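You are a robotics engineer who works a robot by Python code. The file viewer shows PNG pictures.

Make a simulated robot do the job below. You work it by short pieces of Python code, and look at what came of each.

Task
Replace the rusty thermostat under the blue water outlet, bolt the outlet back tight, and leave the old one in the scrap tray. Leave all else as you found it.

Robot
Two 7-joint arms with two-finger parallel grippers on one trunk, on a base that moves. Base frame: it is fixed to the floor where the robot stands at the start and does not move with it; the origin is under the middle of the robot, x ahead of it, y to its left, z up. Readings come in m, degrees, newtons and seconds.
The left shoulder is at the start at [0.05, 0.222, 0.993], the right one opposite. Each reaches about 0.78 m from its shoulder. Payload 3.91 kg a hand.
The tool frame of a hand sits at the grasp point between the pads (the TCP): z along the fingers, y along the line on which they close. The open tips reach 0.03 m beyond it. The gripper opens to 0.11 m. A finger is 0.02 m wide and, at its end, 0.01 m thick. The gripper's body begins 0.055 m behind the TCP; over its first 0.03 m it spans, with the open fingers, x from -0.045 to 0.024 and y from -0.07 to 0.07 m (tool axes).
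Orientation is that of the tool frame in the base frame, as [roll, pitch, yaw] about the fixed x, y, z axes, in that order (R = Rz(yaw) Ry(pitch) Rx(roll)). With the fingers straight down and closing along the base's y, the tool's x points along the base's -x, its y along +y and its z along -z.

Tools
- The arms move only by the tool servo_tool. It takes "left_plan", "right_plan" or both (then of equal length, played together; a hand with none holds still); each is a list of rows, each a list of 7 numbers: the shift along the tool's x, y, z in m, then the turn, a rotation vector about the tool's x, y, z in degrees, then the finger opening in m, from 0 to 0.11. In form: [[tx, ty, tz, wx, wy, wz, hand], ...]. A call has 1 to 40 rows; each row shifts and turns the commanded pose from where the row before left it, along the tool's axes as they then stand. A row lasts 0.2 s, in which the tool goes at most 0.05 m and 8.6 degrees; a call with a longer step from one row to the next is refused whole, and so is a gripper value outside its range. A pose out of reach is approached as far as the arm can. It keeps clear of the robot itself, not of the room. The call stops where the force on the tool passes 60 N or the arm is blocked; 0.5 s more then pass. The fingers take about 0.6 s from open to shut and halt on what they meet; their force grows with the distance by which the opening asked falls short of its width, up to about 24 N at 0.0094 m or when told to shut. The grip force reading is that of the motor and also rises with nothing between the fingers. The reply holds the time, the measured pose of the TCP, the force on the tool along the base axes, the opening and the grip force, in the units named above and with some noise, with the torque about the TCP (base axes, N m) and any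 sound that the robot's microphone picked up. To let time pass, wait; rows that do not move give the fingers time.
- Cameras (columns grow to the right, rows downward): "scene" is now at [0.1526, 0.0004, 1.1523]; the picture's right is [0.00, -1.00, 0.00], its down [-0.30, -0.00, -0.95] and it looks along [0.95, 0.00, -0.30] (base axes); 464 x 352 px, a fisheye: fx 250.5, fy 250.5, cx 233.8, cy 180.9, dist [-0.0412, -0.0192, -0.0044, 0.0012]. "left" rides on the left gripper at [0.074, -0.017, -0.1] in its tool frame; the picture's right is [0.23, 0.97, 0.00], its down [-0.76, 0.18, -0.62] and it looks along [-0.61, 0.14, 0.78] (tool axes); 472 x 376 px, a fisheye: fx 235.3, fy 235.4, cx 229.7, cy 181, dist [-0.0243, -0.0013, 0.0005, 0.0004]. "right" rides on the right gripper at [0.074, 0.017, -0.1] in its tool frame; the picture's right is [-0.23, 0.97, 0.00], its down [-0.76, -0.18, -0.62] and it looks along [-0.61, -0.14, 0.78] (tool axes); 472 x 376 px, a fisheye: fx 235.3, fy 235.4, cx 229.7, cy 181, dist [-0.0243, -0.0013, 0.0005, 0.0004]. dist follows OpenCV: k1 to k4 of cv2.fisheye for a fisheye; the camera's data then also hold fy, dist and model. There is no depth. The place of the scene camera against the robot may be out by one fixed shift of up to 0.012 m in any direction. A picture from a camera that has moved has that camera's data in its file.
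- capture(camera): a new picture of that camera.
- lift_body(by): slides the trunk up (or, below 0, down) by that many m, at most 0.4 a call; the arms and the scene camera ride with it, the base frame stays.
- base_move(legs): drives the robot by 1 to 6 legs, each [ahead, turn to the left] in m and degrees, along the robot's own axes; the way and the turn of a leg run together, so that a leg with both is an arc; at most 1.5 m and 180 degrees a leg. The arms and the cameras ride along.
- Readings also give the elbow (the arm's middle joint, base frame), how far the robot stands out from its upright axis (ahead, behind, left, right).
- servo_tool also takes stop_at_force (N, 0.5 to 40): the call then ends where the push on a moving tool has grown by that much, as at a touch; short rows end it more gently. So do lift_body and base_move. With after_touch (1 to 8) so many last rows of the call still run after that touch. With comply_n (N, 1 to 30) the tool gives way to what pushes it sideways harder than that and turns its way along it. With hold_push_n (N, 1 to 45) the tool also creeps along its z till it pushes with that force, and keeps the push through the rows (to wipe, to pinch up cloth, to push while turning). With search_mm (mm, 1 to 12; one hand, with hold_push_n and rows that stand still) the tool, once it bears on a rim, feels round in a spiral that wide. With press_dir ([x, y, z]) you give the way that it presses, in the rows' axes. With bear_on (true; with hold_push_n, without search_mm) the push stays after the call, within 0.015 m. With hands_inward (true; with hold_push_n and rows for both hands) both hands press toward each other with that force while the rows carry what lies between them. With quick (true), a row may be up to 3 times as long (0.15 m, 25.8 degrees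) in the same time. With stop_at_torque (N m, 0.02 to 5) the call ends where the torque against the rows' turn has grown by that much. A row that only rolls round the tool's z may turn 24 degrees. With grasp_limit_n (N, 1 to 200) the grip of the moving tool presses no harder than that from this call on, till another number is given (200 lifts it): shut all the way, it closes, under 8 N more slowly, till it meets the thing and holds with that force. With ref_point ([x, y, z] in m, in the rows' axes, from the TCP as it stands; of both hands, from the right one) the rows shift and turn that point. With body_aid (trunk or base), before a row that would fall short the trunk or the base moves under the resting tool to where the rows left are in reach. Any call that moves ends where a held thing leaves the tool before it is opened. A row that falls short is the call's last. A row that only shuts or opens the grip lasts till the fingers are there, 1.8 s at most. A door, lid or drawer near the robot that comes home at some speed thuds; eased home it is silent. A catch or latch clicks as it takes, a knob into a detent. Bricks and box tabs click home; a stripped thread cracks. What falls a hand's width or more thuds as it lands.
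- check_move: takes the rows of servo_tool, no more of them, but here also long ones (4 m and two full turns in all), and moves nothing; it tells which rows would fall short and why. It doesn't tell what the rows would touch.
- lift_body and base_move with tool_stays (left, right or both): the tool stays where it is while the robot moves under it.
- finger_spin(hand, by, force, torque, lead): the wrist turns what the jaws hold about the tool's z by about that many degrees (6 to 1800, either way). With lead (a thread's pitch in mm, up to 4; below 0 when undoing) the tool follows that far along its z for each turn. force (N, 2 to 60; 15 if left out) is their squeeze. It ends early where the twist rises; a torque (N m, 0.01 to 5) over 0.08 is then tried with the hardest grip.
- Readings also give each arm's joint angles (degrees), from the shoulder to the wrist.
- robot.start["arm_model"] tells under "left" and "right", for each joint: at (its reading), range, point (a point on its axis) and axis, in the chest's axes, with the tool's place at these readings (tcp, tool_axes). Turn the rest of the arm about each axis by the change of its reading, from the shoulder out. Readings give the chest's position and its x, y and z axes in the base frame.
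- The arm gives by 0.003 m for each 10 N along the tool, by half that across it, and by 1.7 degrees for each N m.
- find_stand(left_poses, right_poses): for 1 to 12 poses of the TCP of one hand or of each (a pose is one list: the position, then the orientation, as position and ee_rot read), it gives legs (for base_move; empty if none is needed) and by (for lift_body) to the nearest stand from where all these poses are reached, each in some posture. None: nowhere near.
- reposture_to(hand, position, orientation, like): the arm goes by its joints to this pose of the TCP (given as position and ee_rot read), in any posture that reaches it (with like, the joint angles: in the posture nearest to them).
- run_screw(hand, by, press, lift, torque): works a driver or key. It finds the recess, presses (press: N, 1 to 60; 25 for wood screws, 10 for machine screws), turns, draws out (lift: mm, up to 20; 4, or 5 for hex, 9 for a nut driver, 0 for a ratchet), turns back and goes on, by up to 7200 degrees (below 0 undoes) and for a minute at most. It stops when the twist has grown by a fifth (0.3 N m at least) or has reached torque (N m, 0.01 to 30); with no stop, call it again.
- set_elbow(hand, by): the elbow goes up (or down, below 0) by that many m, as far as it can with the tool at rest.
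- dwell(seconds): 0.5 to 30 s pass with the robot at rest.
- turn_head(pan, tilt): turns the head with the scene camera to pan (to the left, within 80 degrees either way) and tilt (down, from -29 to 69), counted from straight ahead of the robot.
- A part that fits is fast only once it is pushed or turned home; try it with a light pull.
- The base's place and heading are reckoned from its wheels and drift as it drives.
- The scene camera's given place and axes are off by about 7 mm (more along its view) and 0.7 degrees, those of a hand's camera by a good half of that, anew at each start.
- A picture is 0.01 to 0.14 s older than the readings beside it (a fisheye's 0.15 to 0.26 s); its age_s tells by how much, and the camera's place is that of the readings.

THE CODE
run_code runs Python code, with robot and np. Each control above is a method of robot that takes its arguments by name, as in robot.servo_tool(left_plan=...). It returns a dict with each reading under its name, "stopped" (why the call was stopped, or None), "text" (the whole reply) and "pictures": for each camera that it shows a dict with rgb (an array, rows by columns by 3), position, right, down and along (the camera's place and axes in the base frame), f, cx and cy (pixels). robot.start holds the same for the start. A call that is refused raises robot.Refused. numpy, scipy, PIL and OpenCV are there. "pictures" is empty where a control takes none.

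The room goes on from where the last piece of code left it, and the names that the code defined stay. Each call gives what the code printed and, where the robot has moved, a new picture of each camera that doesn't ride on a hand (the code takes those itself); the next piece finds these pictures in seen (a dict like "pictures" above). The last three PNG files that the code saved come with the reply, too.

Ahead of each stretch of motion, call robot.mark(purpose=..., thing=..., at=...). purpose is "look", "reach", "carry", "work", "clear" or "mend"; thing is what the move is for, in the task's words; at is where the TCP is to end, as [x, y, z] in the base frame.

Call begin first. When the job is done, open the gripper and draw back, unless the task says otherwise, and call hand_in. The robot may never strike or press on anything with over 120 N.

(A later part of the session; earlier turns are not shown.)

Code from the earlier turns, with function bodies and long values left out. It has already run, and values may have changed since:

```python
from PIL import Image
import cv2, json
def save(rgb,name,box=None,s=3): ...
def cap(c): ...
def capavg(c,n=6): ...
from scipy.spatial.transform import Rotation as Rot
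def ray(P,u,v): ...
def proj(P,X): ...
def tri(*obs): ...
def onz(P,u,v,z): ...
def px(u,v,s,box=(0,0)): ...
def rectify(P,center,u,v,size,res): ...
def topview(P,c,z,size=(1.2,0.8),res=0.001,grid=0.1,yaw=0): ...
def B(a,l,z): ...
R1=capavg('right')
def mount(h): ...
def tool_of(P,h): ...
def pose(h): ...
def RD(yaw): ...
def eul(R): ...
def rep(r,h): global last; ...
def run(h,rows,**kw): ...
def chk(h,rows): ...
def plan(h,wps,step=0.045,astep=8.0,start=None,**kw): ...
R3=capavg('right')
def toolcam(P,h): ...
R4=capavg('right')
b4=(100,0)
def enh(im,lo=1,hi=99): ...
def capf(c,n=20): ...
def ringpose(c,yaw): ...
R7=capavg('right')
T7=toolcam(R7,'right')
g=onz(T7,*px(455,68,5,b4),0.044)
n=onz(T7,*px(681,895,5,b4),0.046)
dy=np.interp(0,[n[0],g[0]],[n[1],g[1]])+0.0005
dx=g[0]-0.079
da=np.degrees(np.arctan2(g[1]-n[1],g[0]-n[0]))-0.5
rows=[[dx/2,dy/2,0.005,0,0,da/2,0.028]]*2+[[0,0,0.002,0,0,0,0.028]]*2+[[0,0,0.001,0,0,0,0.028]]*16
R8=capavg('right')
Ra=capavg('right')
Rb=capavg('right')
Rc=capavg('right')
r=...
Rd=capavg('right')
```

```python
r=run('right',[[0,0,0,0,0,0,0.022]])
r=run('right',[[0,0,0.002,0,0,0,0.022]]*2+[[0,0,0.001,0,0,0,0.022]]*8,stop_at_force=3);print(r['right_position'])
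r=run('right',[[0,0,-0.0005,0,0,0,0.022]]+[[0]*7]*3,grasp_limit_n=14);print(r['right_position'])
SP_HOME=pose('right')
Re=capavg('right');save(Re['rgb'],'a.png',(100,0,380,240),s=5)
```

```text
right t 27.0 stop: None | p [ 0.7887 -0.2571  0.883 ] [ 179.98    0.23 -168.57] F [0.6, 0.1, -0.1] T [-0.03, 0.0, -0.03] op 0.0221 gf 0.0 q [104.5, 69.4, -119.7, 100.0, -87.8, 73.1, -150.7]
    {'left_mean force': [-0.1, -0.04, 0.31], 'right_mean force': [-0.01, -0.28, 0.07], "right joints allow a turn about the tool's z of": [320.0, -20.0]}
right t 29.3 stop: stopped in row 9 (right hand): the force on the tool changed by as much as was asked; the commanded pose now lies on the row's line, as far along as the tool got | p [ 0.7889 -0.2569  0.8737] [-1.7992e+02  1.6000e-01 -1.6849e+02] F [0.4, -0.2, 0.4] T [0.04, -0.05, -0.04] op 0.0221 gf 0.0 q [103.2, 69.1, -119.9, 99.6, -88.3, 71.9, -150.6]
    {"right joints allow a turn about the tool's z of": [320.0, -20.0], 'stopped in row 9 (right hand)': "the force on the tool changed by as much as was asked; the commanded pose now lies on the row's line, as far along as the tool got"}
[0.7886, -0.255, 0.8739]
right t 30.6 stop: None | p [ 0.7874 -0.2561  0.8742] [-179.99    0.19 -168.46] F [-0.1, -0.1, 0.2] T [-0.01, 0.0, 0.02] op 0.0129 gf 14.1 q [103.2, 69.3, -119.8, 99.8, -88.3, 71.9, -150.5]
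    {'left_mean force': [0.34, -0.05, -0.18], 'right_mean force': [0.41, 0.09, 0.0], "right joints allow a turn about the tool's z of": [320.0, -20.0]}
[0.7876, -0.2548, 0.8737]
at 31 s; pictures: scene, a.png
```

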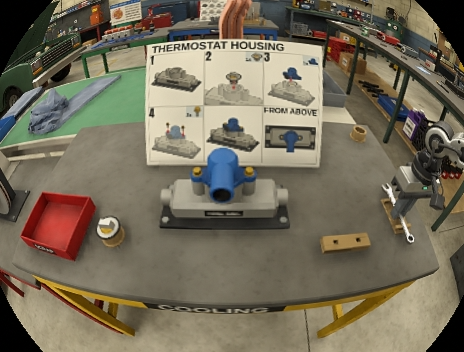

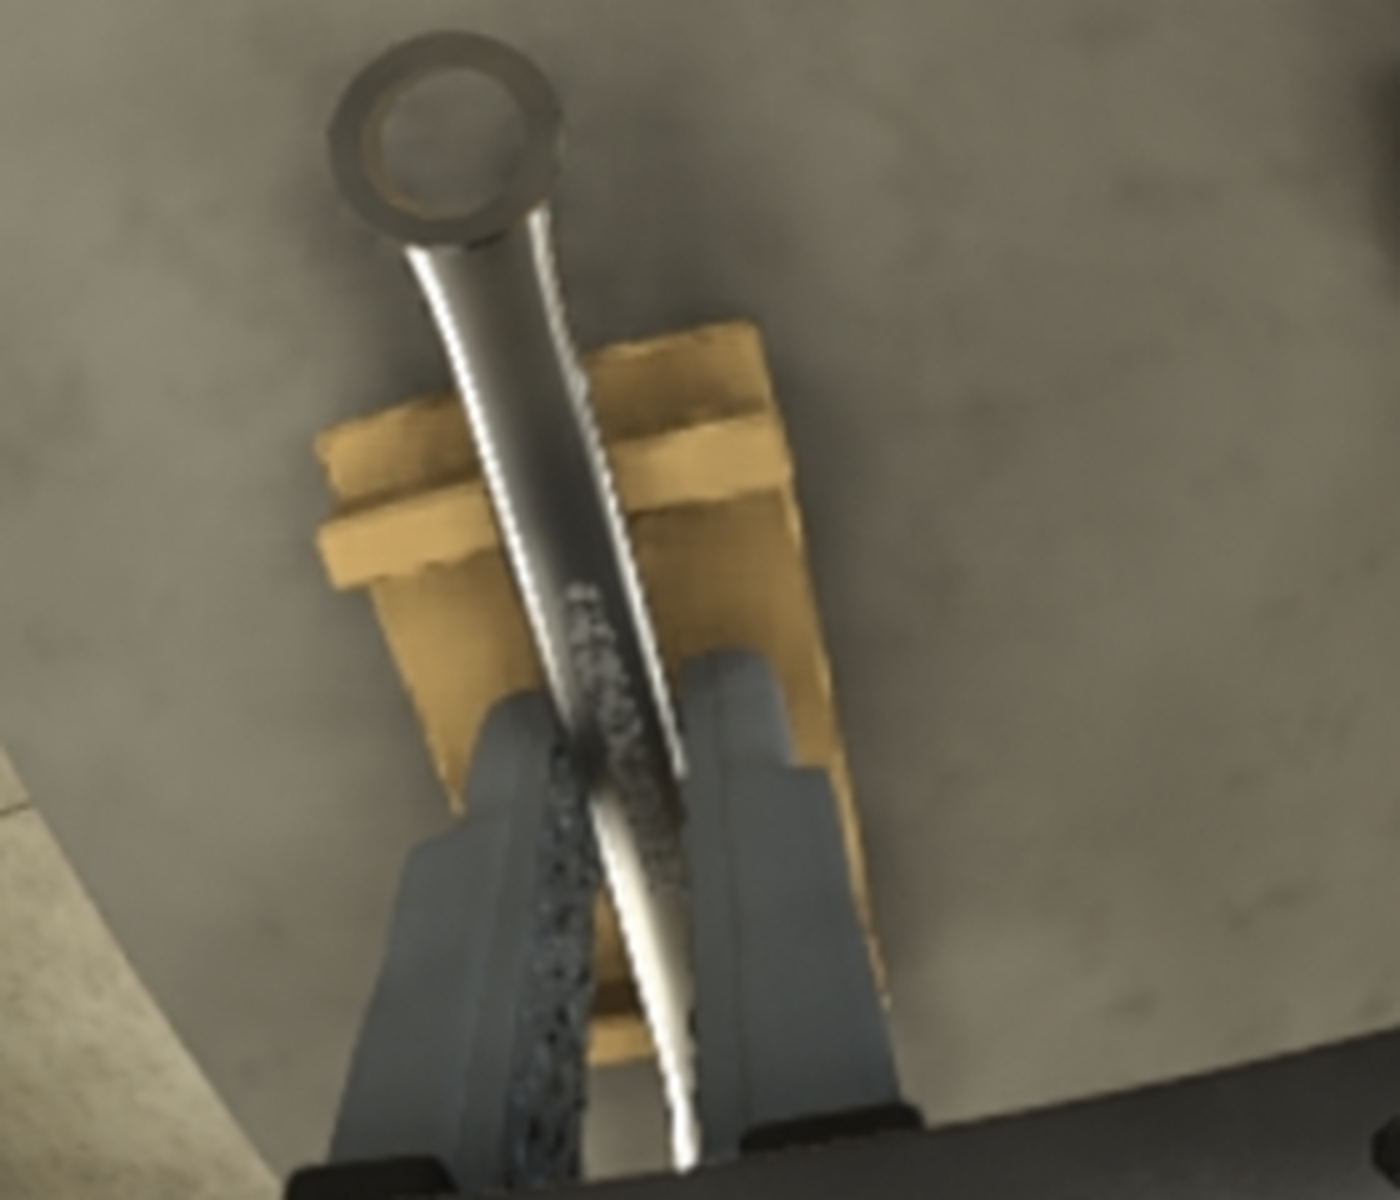

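```python
RING=onz(toolcam(Re,'right'),*px(445,139,5,b4),0.013);print(RING)
p,R=pose('right')
tgt=ringpose([0.7555,0.091,0.985],80)
rows=plan('right',[(p+[0,0,0.05],R),(tgt[0]+[0,-0.05,0.005],RD(98)),tgt],step=0.028,astep=6,blend=0.04)
robot.mark(purpose='carry',thing='spanner to the right bolt of the outlet',at=list(tgt[0]+[0,0,-0.04]))
r=run('right',rows);print(r['right_position'])
R9=capavg('right');save(R9['rgb'],'a.png',(100,0,380,240),s=5)
S9=capavg('scene');save(S9['rgb'],'b.png',(160,90,330,230),s=6)
```

```text
[ 0.0776 -0.0011  0.013 ]
right t 35.5 stop: None | p [0.7426 0.0134 0.9962] [ 1.7993e+02 -4.0000e-02  8.0050e+01] F [0.9, 0.0, -0.5] T [0.01, 0.03, 0.0] op 0.0129 gf 13.5 q [115.0, 29.7, -111.8, 100.8, -70.0, 78.0, -3.4]
    {"right joints allow a turn about the tool's z of": [190.0, -170.0]}
[0.743, 0.0146, 0.9977]
at 35 s; pictures: scene, a.png, b.png
```

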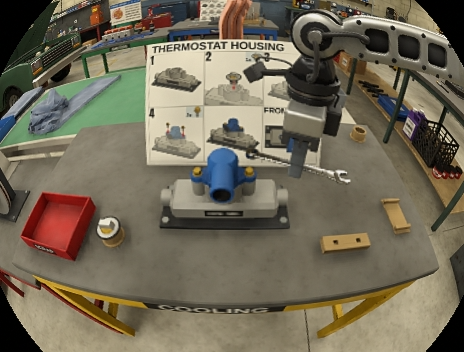

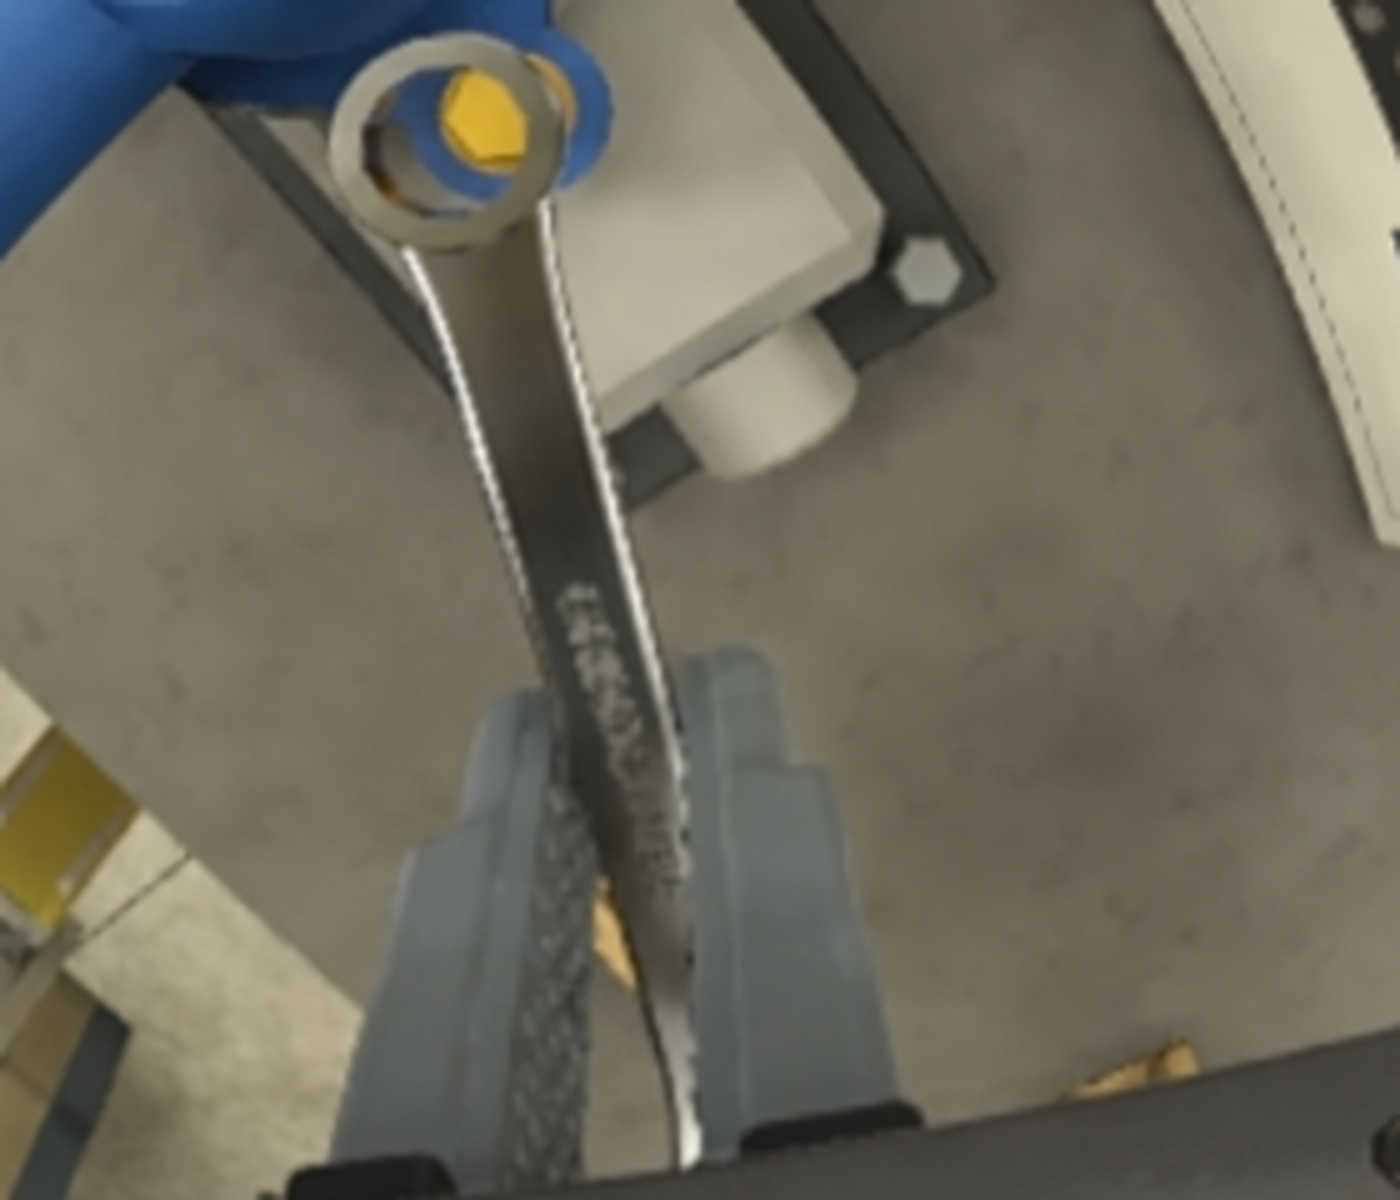

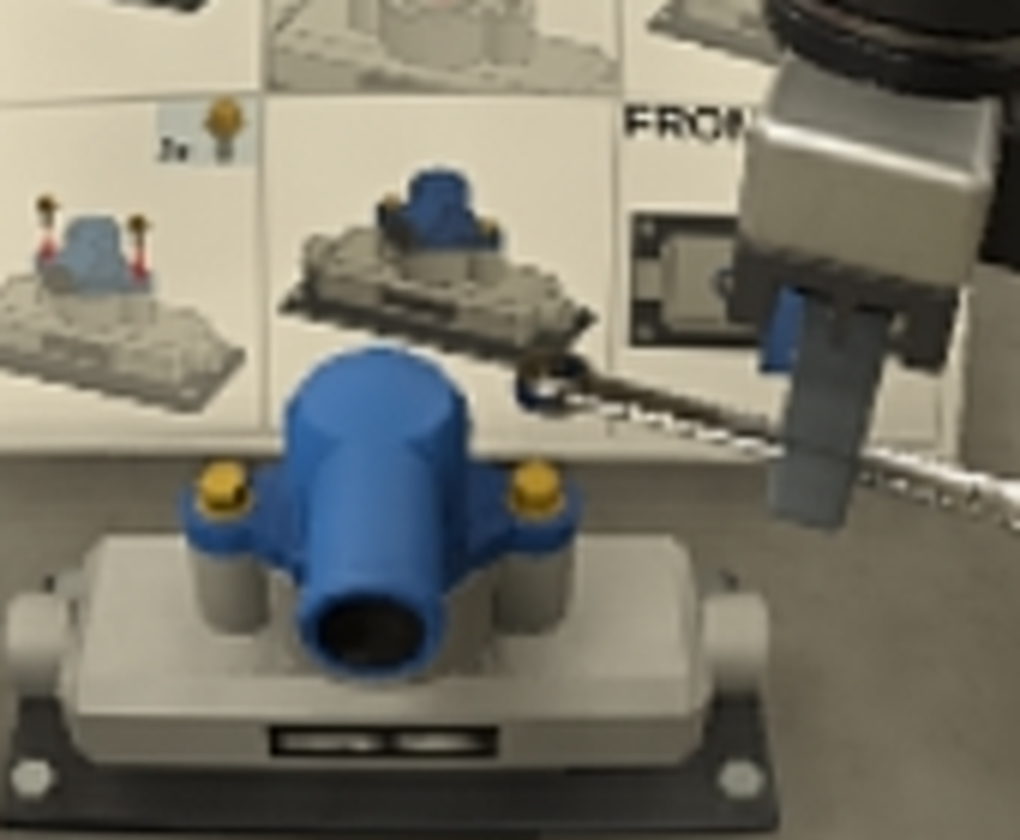

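```python
def tview(P,h,c,z,size=0.03,res=0.00004,grid=0.005):
    T=toolcam(P,h)
    im=np.clip(rectify(T,[c[0],c[1],z],[0,1,0],[-1,0,0],(size,size),res),0,255).astype(np.uint8).copy();H,W=im.shape[:2]
    for y in np.arange(np.ceil((c[1]-size/2)/grid),(c[1]+size/2)/grid)*grid:
        u=int(W/2+(y-c[1])/res);cv2.line(im,(u,0),(u,12),(0,255,0),1);cv2.putText(im,'%.0f'%(y*1000),(u+2,24),0,0.45,(0,255,0),1)
    for x in np.arange(np.ceil((c[0]-size/2)/grid),(c[0]+size/2)/grid)*grid:
        v=int(H/2-(x-c[0])/res);cv2.line(im,(0,v),(12,v),(0,255,0),1);cv2.putText(im,'%.0f'%(x*1000),(14,v+4),0,0.45,(0,255,0),1)
    return im
def drawpoly(im,c,cc,rad,n=48,a0=0,res=0.00004,col=(255,0,0)):
    H,W=im.shape[:2];a=np.radians(a0)+np.arange(n)*2*np.pi/n
    pts=np.stack([W/2+(cc[1]+rad*np.sin(a)-c[1])/res,H/2-(cc[0]+rad*np.cos(a)-c[0])/res],1)
    cv2.polylines(im,[pts.round().astype(np.int32)],True,col,1,cv2.LINE_AA);return im
b3=(235,50)
print(tri((R9,*px(508,109,5,b4)),(R1,*px(252,611,10,b3))))
print(tri((R9,*px(927,270,5,b4)),(R1,*px(449,243,2)),(R3,*px(1346,416,3))))
c=onz(toolcam(R9,'right'),*px(508,109,5,b4),0.054);print(c)
F=capf('right')
im=tview(F,'right',c,0.054);im2=tview(F,'right',RING,0.013);im3=tview(R8,'right',RING,0.022)
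Image.fromarray(np.hstack([im,im2])).save('a.png');Image.fromarray(im3).save('b.png')
```

```text
(array([0.7576, 0.0908, 0.9412]), [0.0019, 0.0019])
(array([0.8116, 0.0337, 0.8572]), [0.0023, 0.0026, 0.0016])
[0.0805 0.0008 0.054 ]
at 35 s; pictures: a.png, b.png
```

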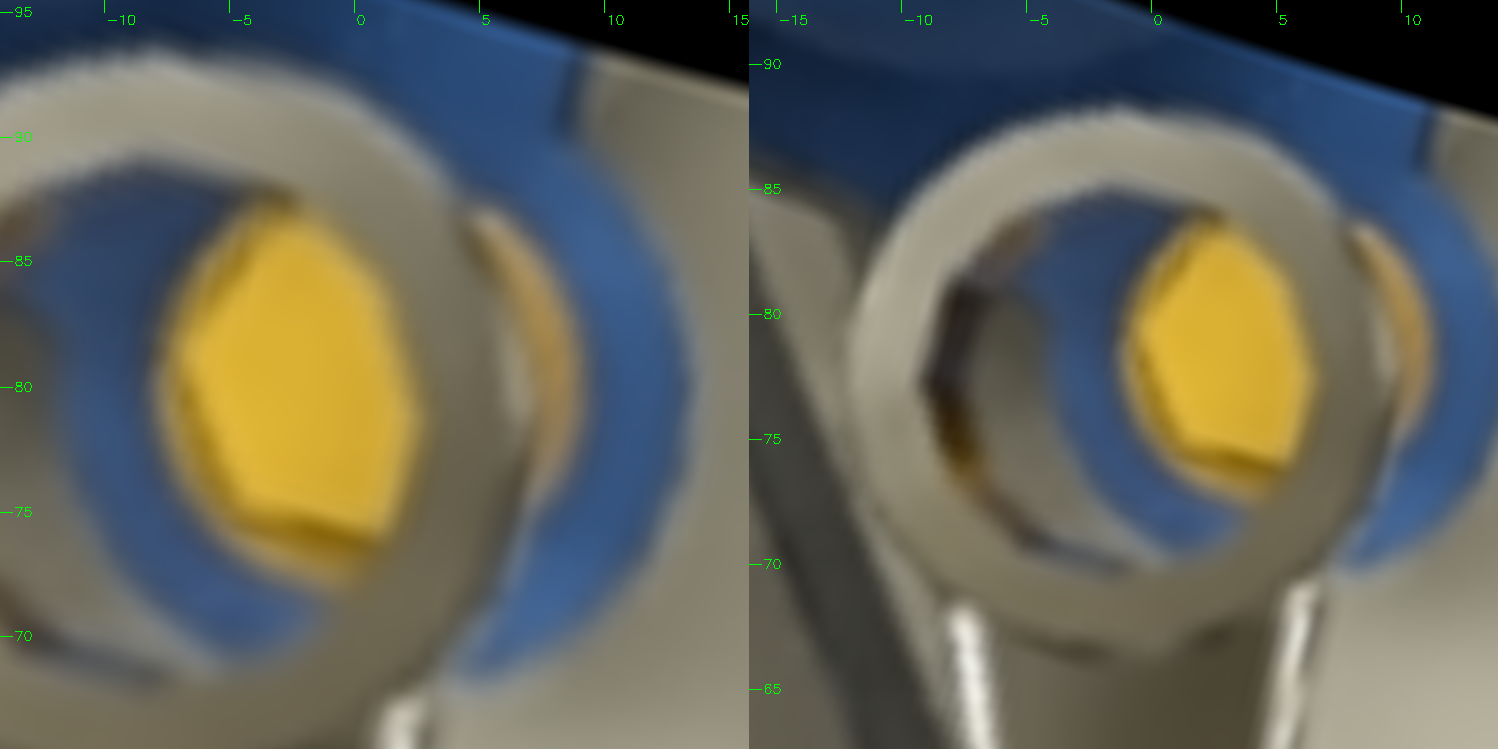

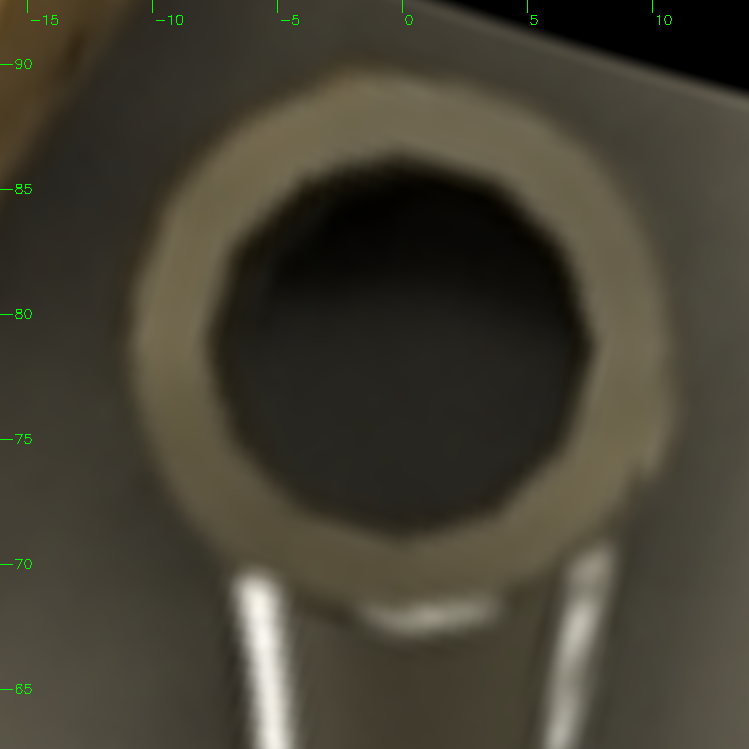

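```python
def Rz(a): return Rot.from_euler('z',a,degrees=True).as_matrix()
def rel(h,t,rz=0,ref=(0,0,0),rv=None,**kw):
    Q=Rz(rz) if rv is None else Rot.from_rotvec(rv,degrees=True).as_matrix();ref=np.array(ref,float)
    return plan(h,[(ref+np.array(t)-Q@ref,Q)],start=(np.zeros(3),np.eye(3)),**kw)
RING=np.array([0.0775,-0.0014,0.013])
robot.mark(purpose='work',thing='spanner on the right bolt of the outlet',at=[0.732,0.017,0.957])
r=run('right',rel('right',[0.0806-RING[0],0.0002-RING[1],0.030],9,RING,step=0.012,hold=1))
def ringlook(name='a.png',z=0.024):
    global F
    F=capf('right',10)
    im=tview(F,'right',RING,0.013);drawpoly(im,RING,RING,0.00775,12)
    im2=tview(F,'right',RING,z);drawpoly(im2,RING,RING,0.0075,48)
    Image.fromarray(np.hstack([im,im2])).save(name)
ringlook()
S=capavg('scene');save(S['rgb'],'b.png',(180,130,320,220),s=7)
```

```text
right t 36.5 stop: None | p [0.7325 0.0184 0.9669] [-1.7994e+02  1.1000e-01  7.1350e+01] F [0.2, 0.5, -1.0] T [0.0, 0.01, 0.0] op 0.0129 gf 14.2 q [112.9, 28.6, -114.1, 103.2, -72.6, 73.9, 8.3]
    {"right joints allow a turn about the tool's z of": [180.0, -180.0]}
at 37 s; pictures: scene, a.png, b.png
```

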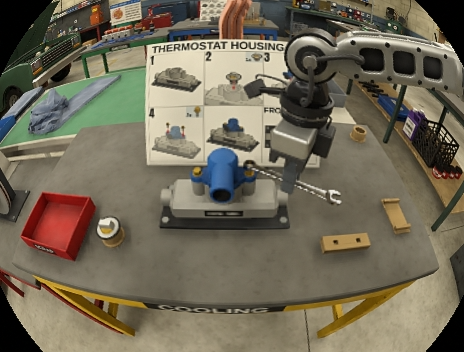

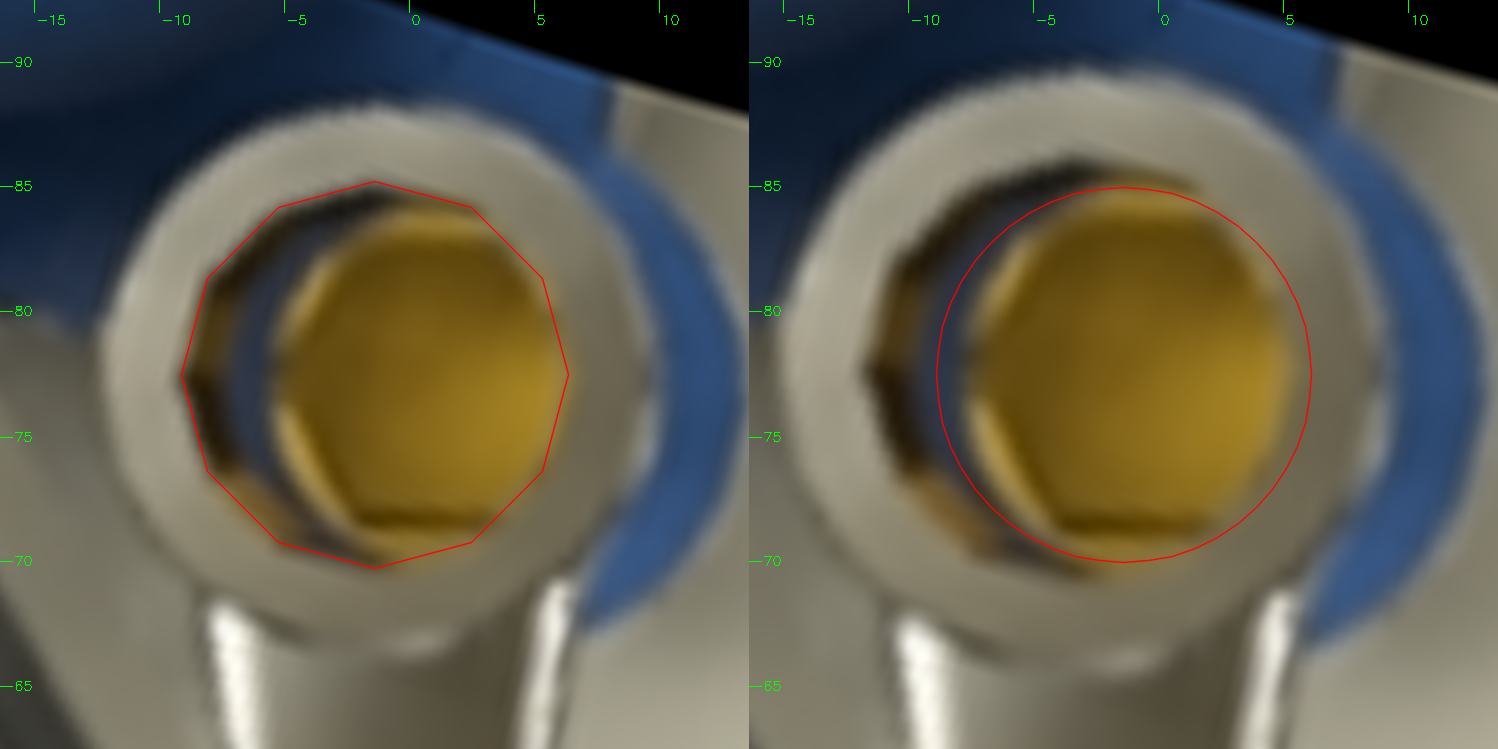

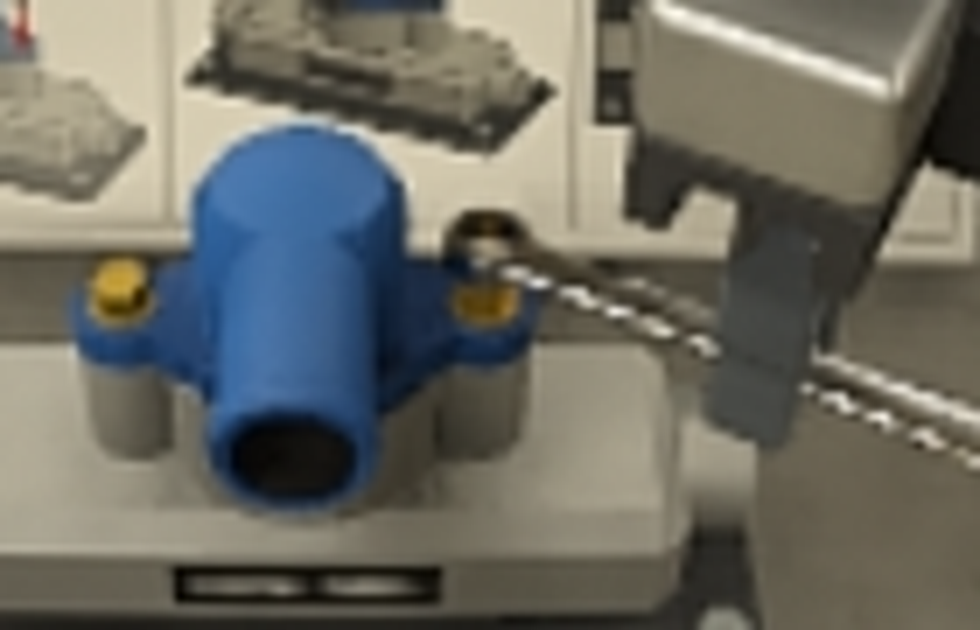

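```python
r=run('right',[[0.0002,-0.0003,0.003,0,0,0,0]]+[[0,0,0.002,0,0,0,0]]*4+[[0,0,0.001,0,0,0,0]]*2+[[0]*7]*2,stop_at_force=3)
ringlook(z=0.016)
S=capavg('scene');save(S['rgb'],'b.png',(180,130,320,220),s=7)
```

```text
right t 38.1 stop: stopped in row 5 (right hand): the force on the tool changed by as much as was asked; the commanded pose now lies on the row's line, as far along as the tool got | p [0.7327 0.0187 0.9577] [ 1.7989e+02 -3.0000e-02  7.1260e+01] F [-0.3, -0.3, 0.8] T [0.02, 0.01, 0.01] op 0.0129 gf 14.6 q [112.0, 28.4, -114.5, 103.5, -73.7, 73.0, 9.0]
    {"right joints allow a turn about the tool's z of": [180.0, -180.0], 'stopped in row 5 (right hand)': "the force on the tool changed by as much as was asked; the commanded pose now lies on the row's line, as far along as the tool got"}
at 38 s; pictures: scene, a.png, b.png
```

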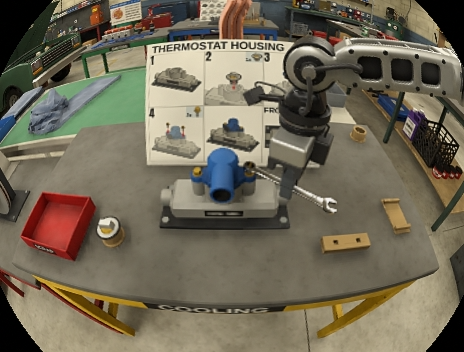

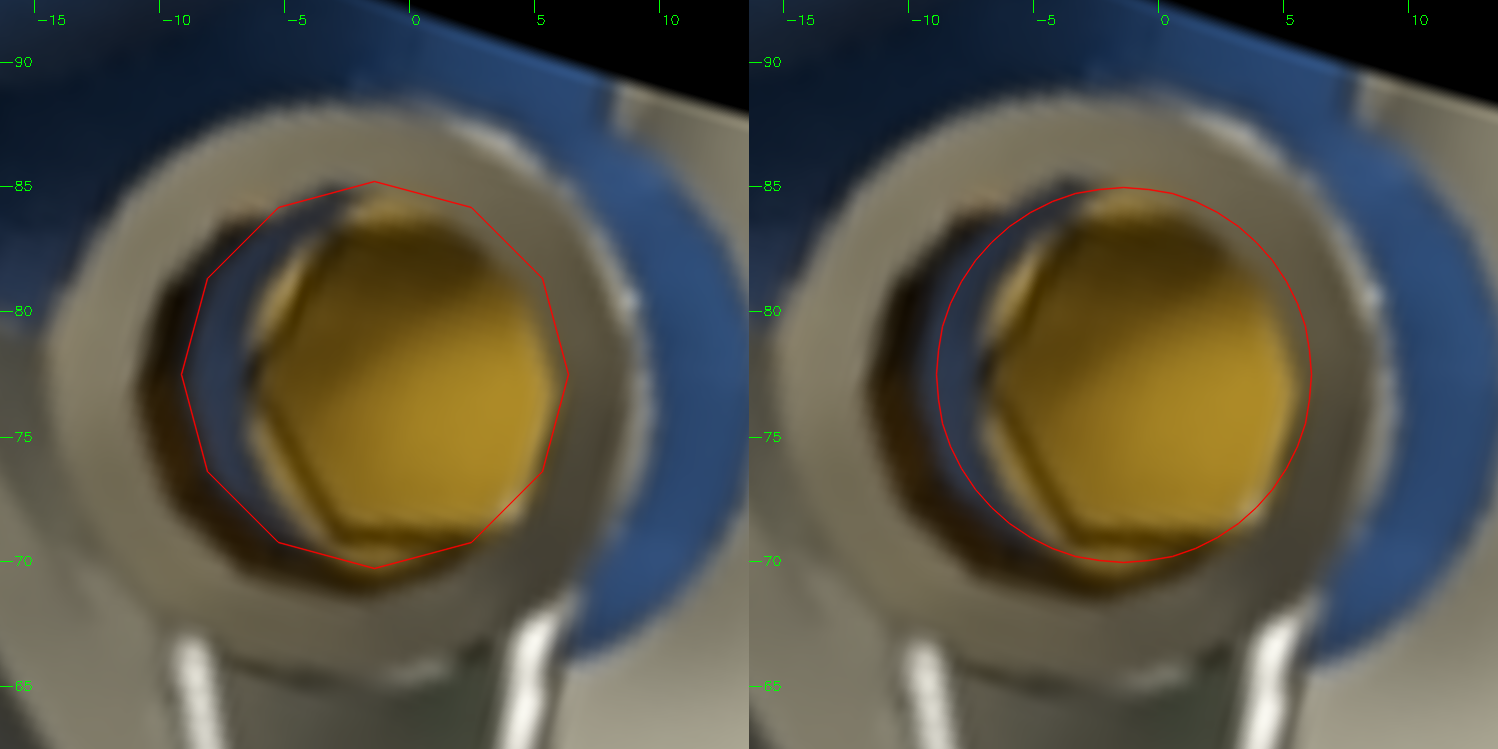

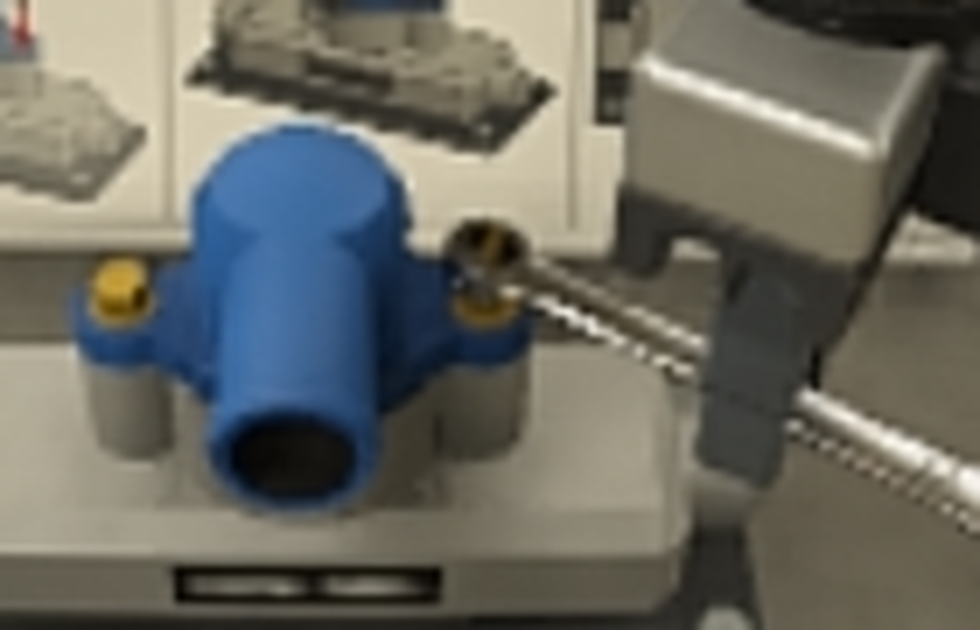

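```python
def Ry(a): return Rot.from_euler('y',a,degrees=True).as_matrix()
TILT=5.2
RING=np.array([0.0767,-0.0011,0.0055])
robot.mark(purpose='mend',thing='spanner ring on the right bolt',at=[0.734,0.018,0.958])
r=run('right',rel('right',[0.0003,0.0019,-0.0012],ref=RING+[0.0008,0,0.009],rv=[0,-TILT,0],astep=2,hold=1))
def gcam(P,h='right'):
    T=toolcam(P,h);G=Ry(TILT).T
    T['position']=G@(T['position']-RING)
    for k in('right','down','along'):T[k]=G@T[k]
    return T
def gview(P,z,size=0.03,res=0.00004):
    return np.clip(rectify(gcam(P),[0,0,z],[0,1,0],[-1,0,0],(size,size),res),0,255).astype(np.uint8).copy()
def ringlook(z=0.011,a0=30,name='a.png'):
    global F
    F=capf('right',10);O=[0,0]
    im=gview(F,0);drawpoly(im,O,O,0.00775,12);drawpoly(im,O,O,0.0110,48)
    im2=gview(F,z);drawpoly(im2,O,O,0.0074,6,a0)
    Image.fromarray(np.hstack([im,im2])).save(name)
    S=capavg('scene');save(S['rgb'],'b.png',(160,110,360,230),s=6)
def grel(t,rz=0,**kw):
    G=Ry(TILT);return rel('right',G@np.array(t,float),ref=RING,rv=G@np.array([0,0,rz],float),**kw)
ringlook()
```

```text
right t 39.2 stop: None | p [0.7358 0.0214 0.9662] [-179.93    5.11   71.31] F [0.1, 0.4, -1.1] T [0.02, 0.03, 0.04] op 0.0129 gf 14.0 q [112.4, 24.6, -114.3, 98.8, -70.6, 78.5, 7.5]
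    {"right joints allow a turn about the tool's z of": [180.0, -180.0]}
at 39 s; pictures: scene, a.png, b.png
```

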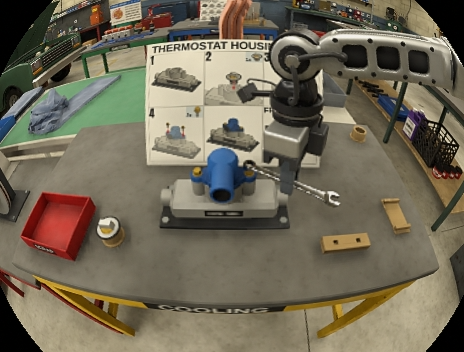

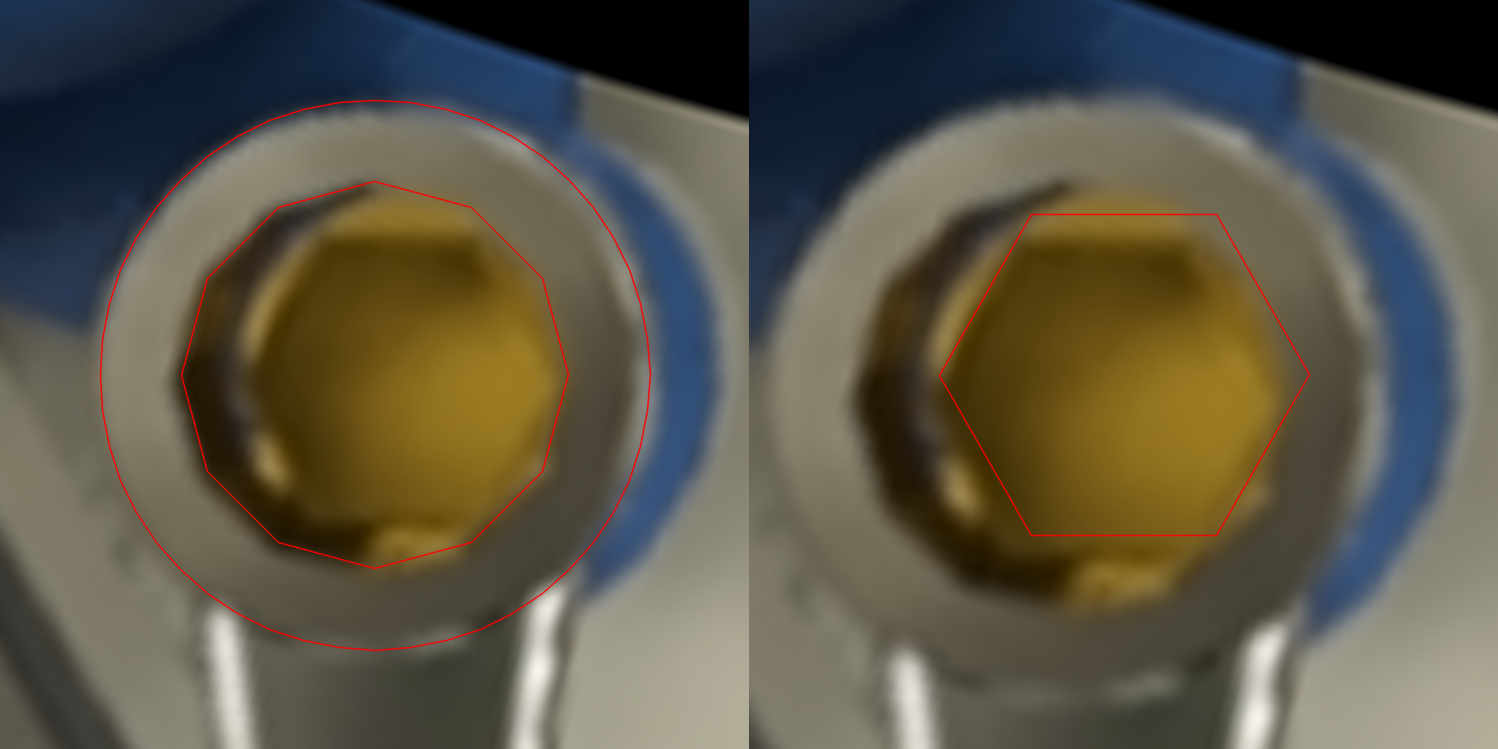

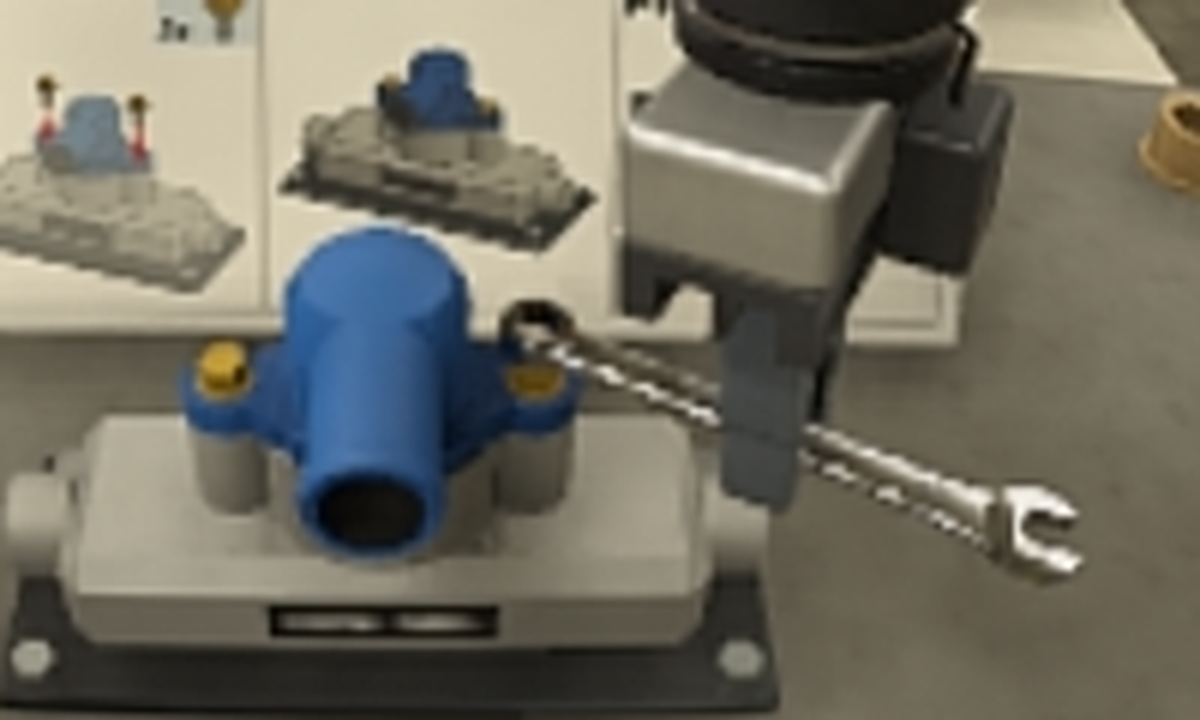

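```python
RING=RING+[-0.0003,-0.0003,0]
robot.mark(purpose='work',thing='spanner on the right bolt of the outlet',at=[0.735,0.020,0.958])
r=run('right',grel([-0.0007,0,0.0005])+grel([0,0,0.004],step=0.001,ease=False,hold=2),stop_at_force=2.5)
ringlook(z=0.0065)
```

```text
right t 40.8 stop: None | p [0.7358 0.0201 0.9626] [-179.93    5.02   71.32] F [0.1, 0.1, -0.3] T [0.04, -0.03, 0.01] op 0.0129 gf 13.9 q [112.0, 25.0, -114.6, 99.2, -71.1, 78.0, 7.6]
    {'left_mean force': [-0.03, -0.06, -0.29], 'right_mean force': [-0.16, -0.11, 0.01], "right joints allow a turn about the tool's z of": [180.0, -180.0]}
at 41 s; pictures: scene, a.png, b.png
```

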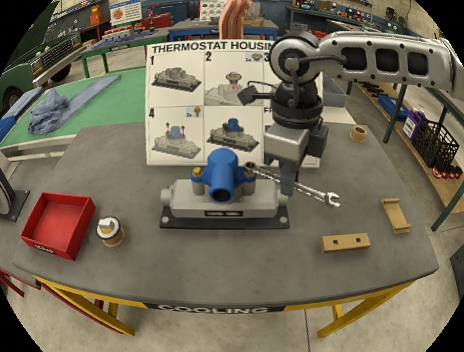

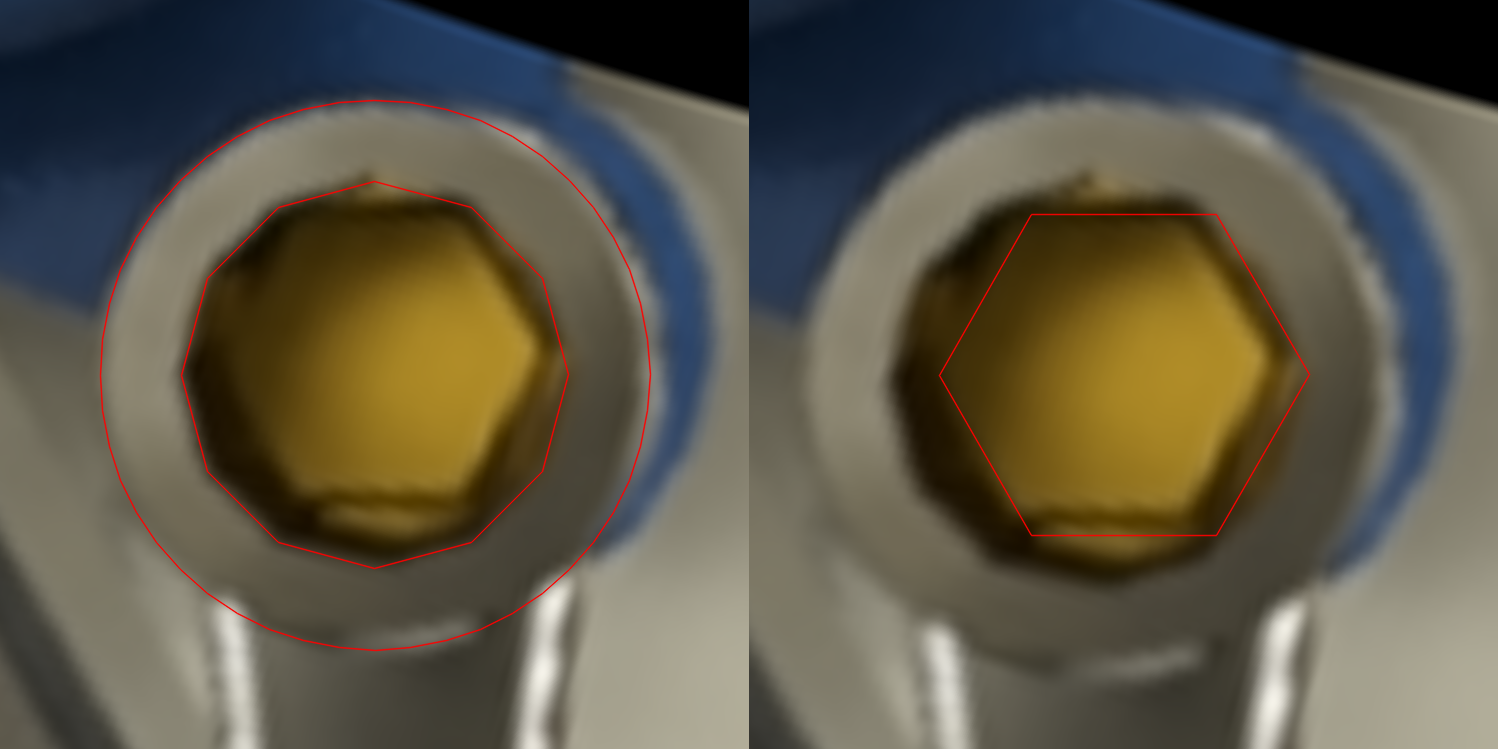

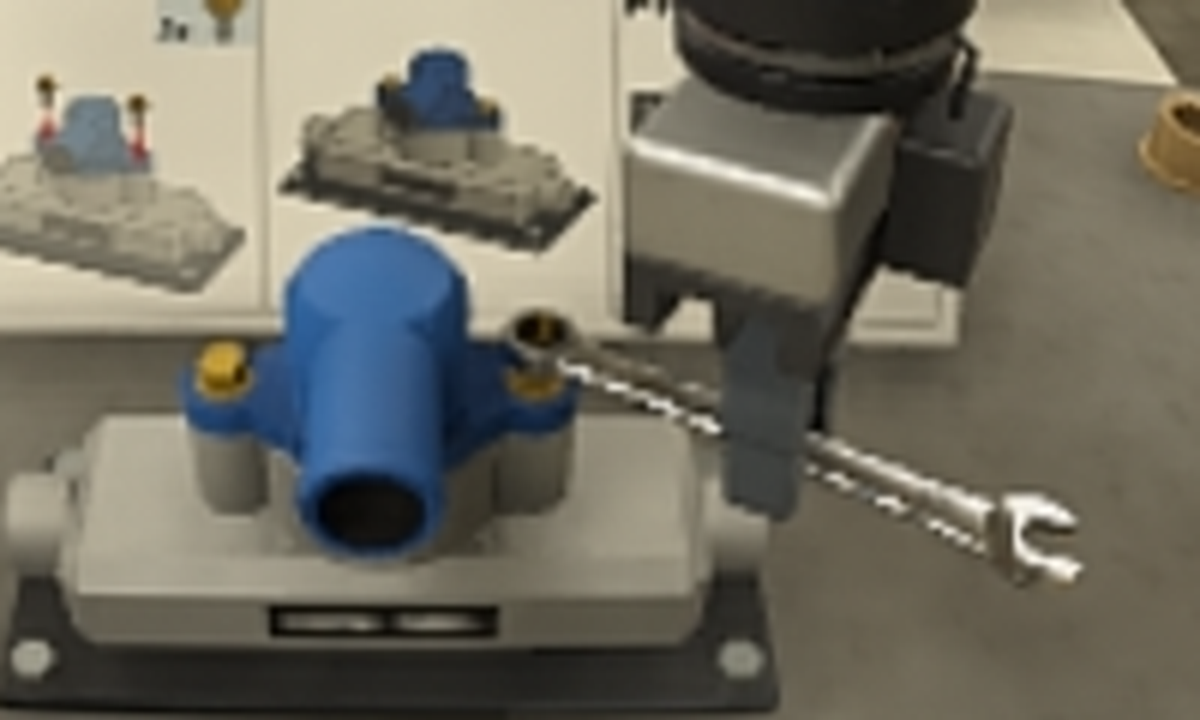

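```python
r=run('right',grel([0.0003,-0.0005,0.0005])+grel([0,0,0.0035],step=0.001,ease=False,hold=2),stop_at_force=2.5)
ringlook(z=0.004)
```

```text
right t 42.4 stop: None | p [0.7353 0.0197 0.959 ] [-179.92    4.97   71.27] F [-0.4, -1.1, 0.4] T [0.06, -0.03, -0.01] op 0.0129 gf 13.8 q [111.7, 24.9, -114.8, 99.4, -71.5, 77.5, 7.8]
    {'left_mean force': [0.08, -0.13, 0.0], 'right_mean force': [-0.33, -0.83, 0.62], "right joints allow a turn about the tool's z of": [180.0, -180.0]}
at 42 s; pictures: scene, a.png, b.png
```

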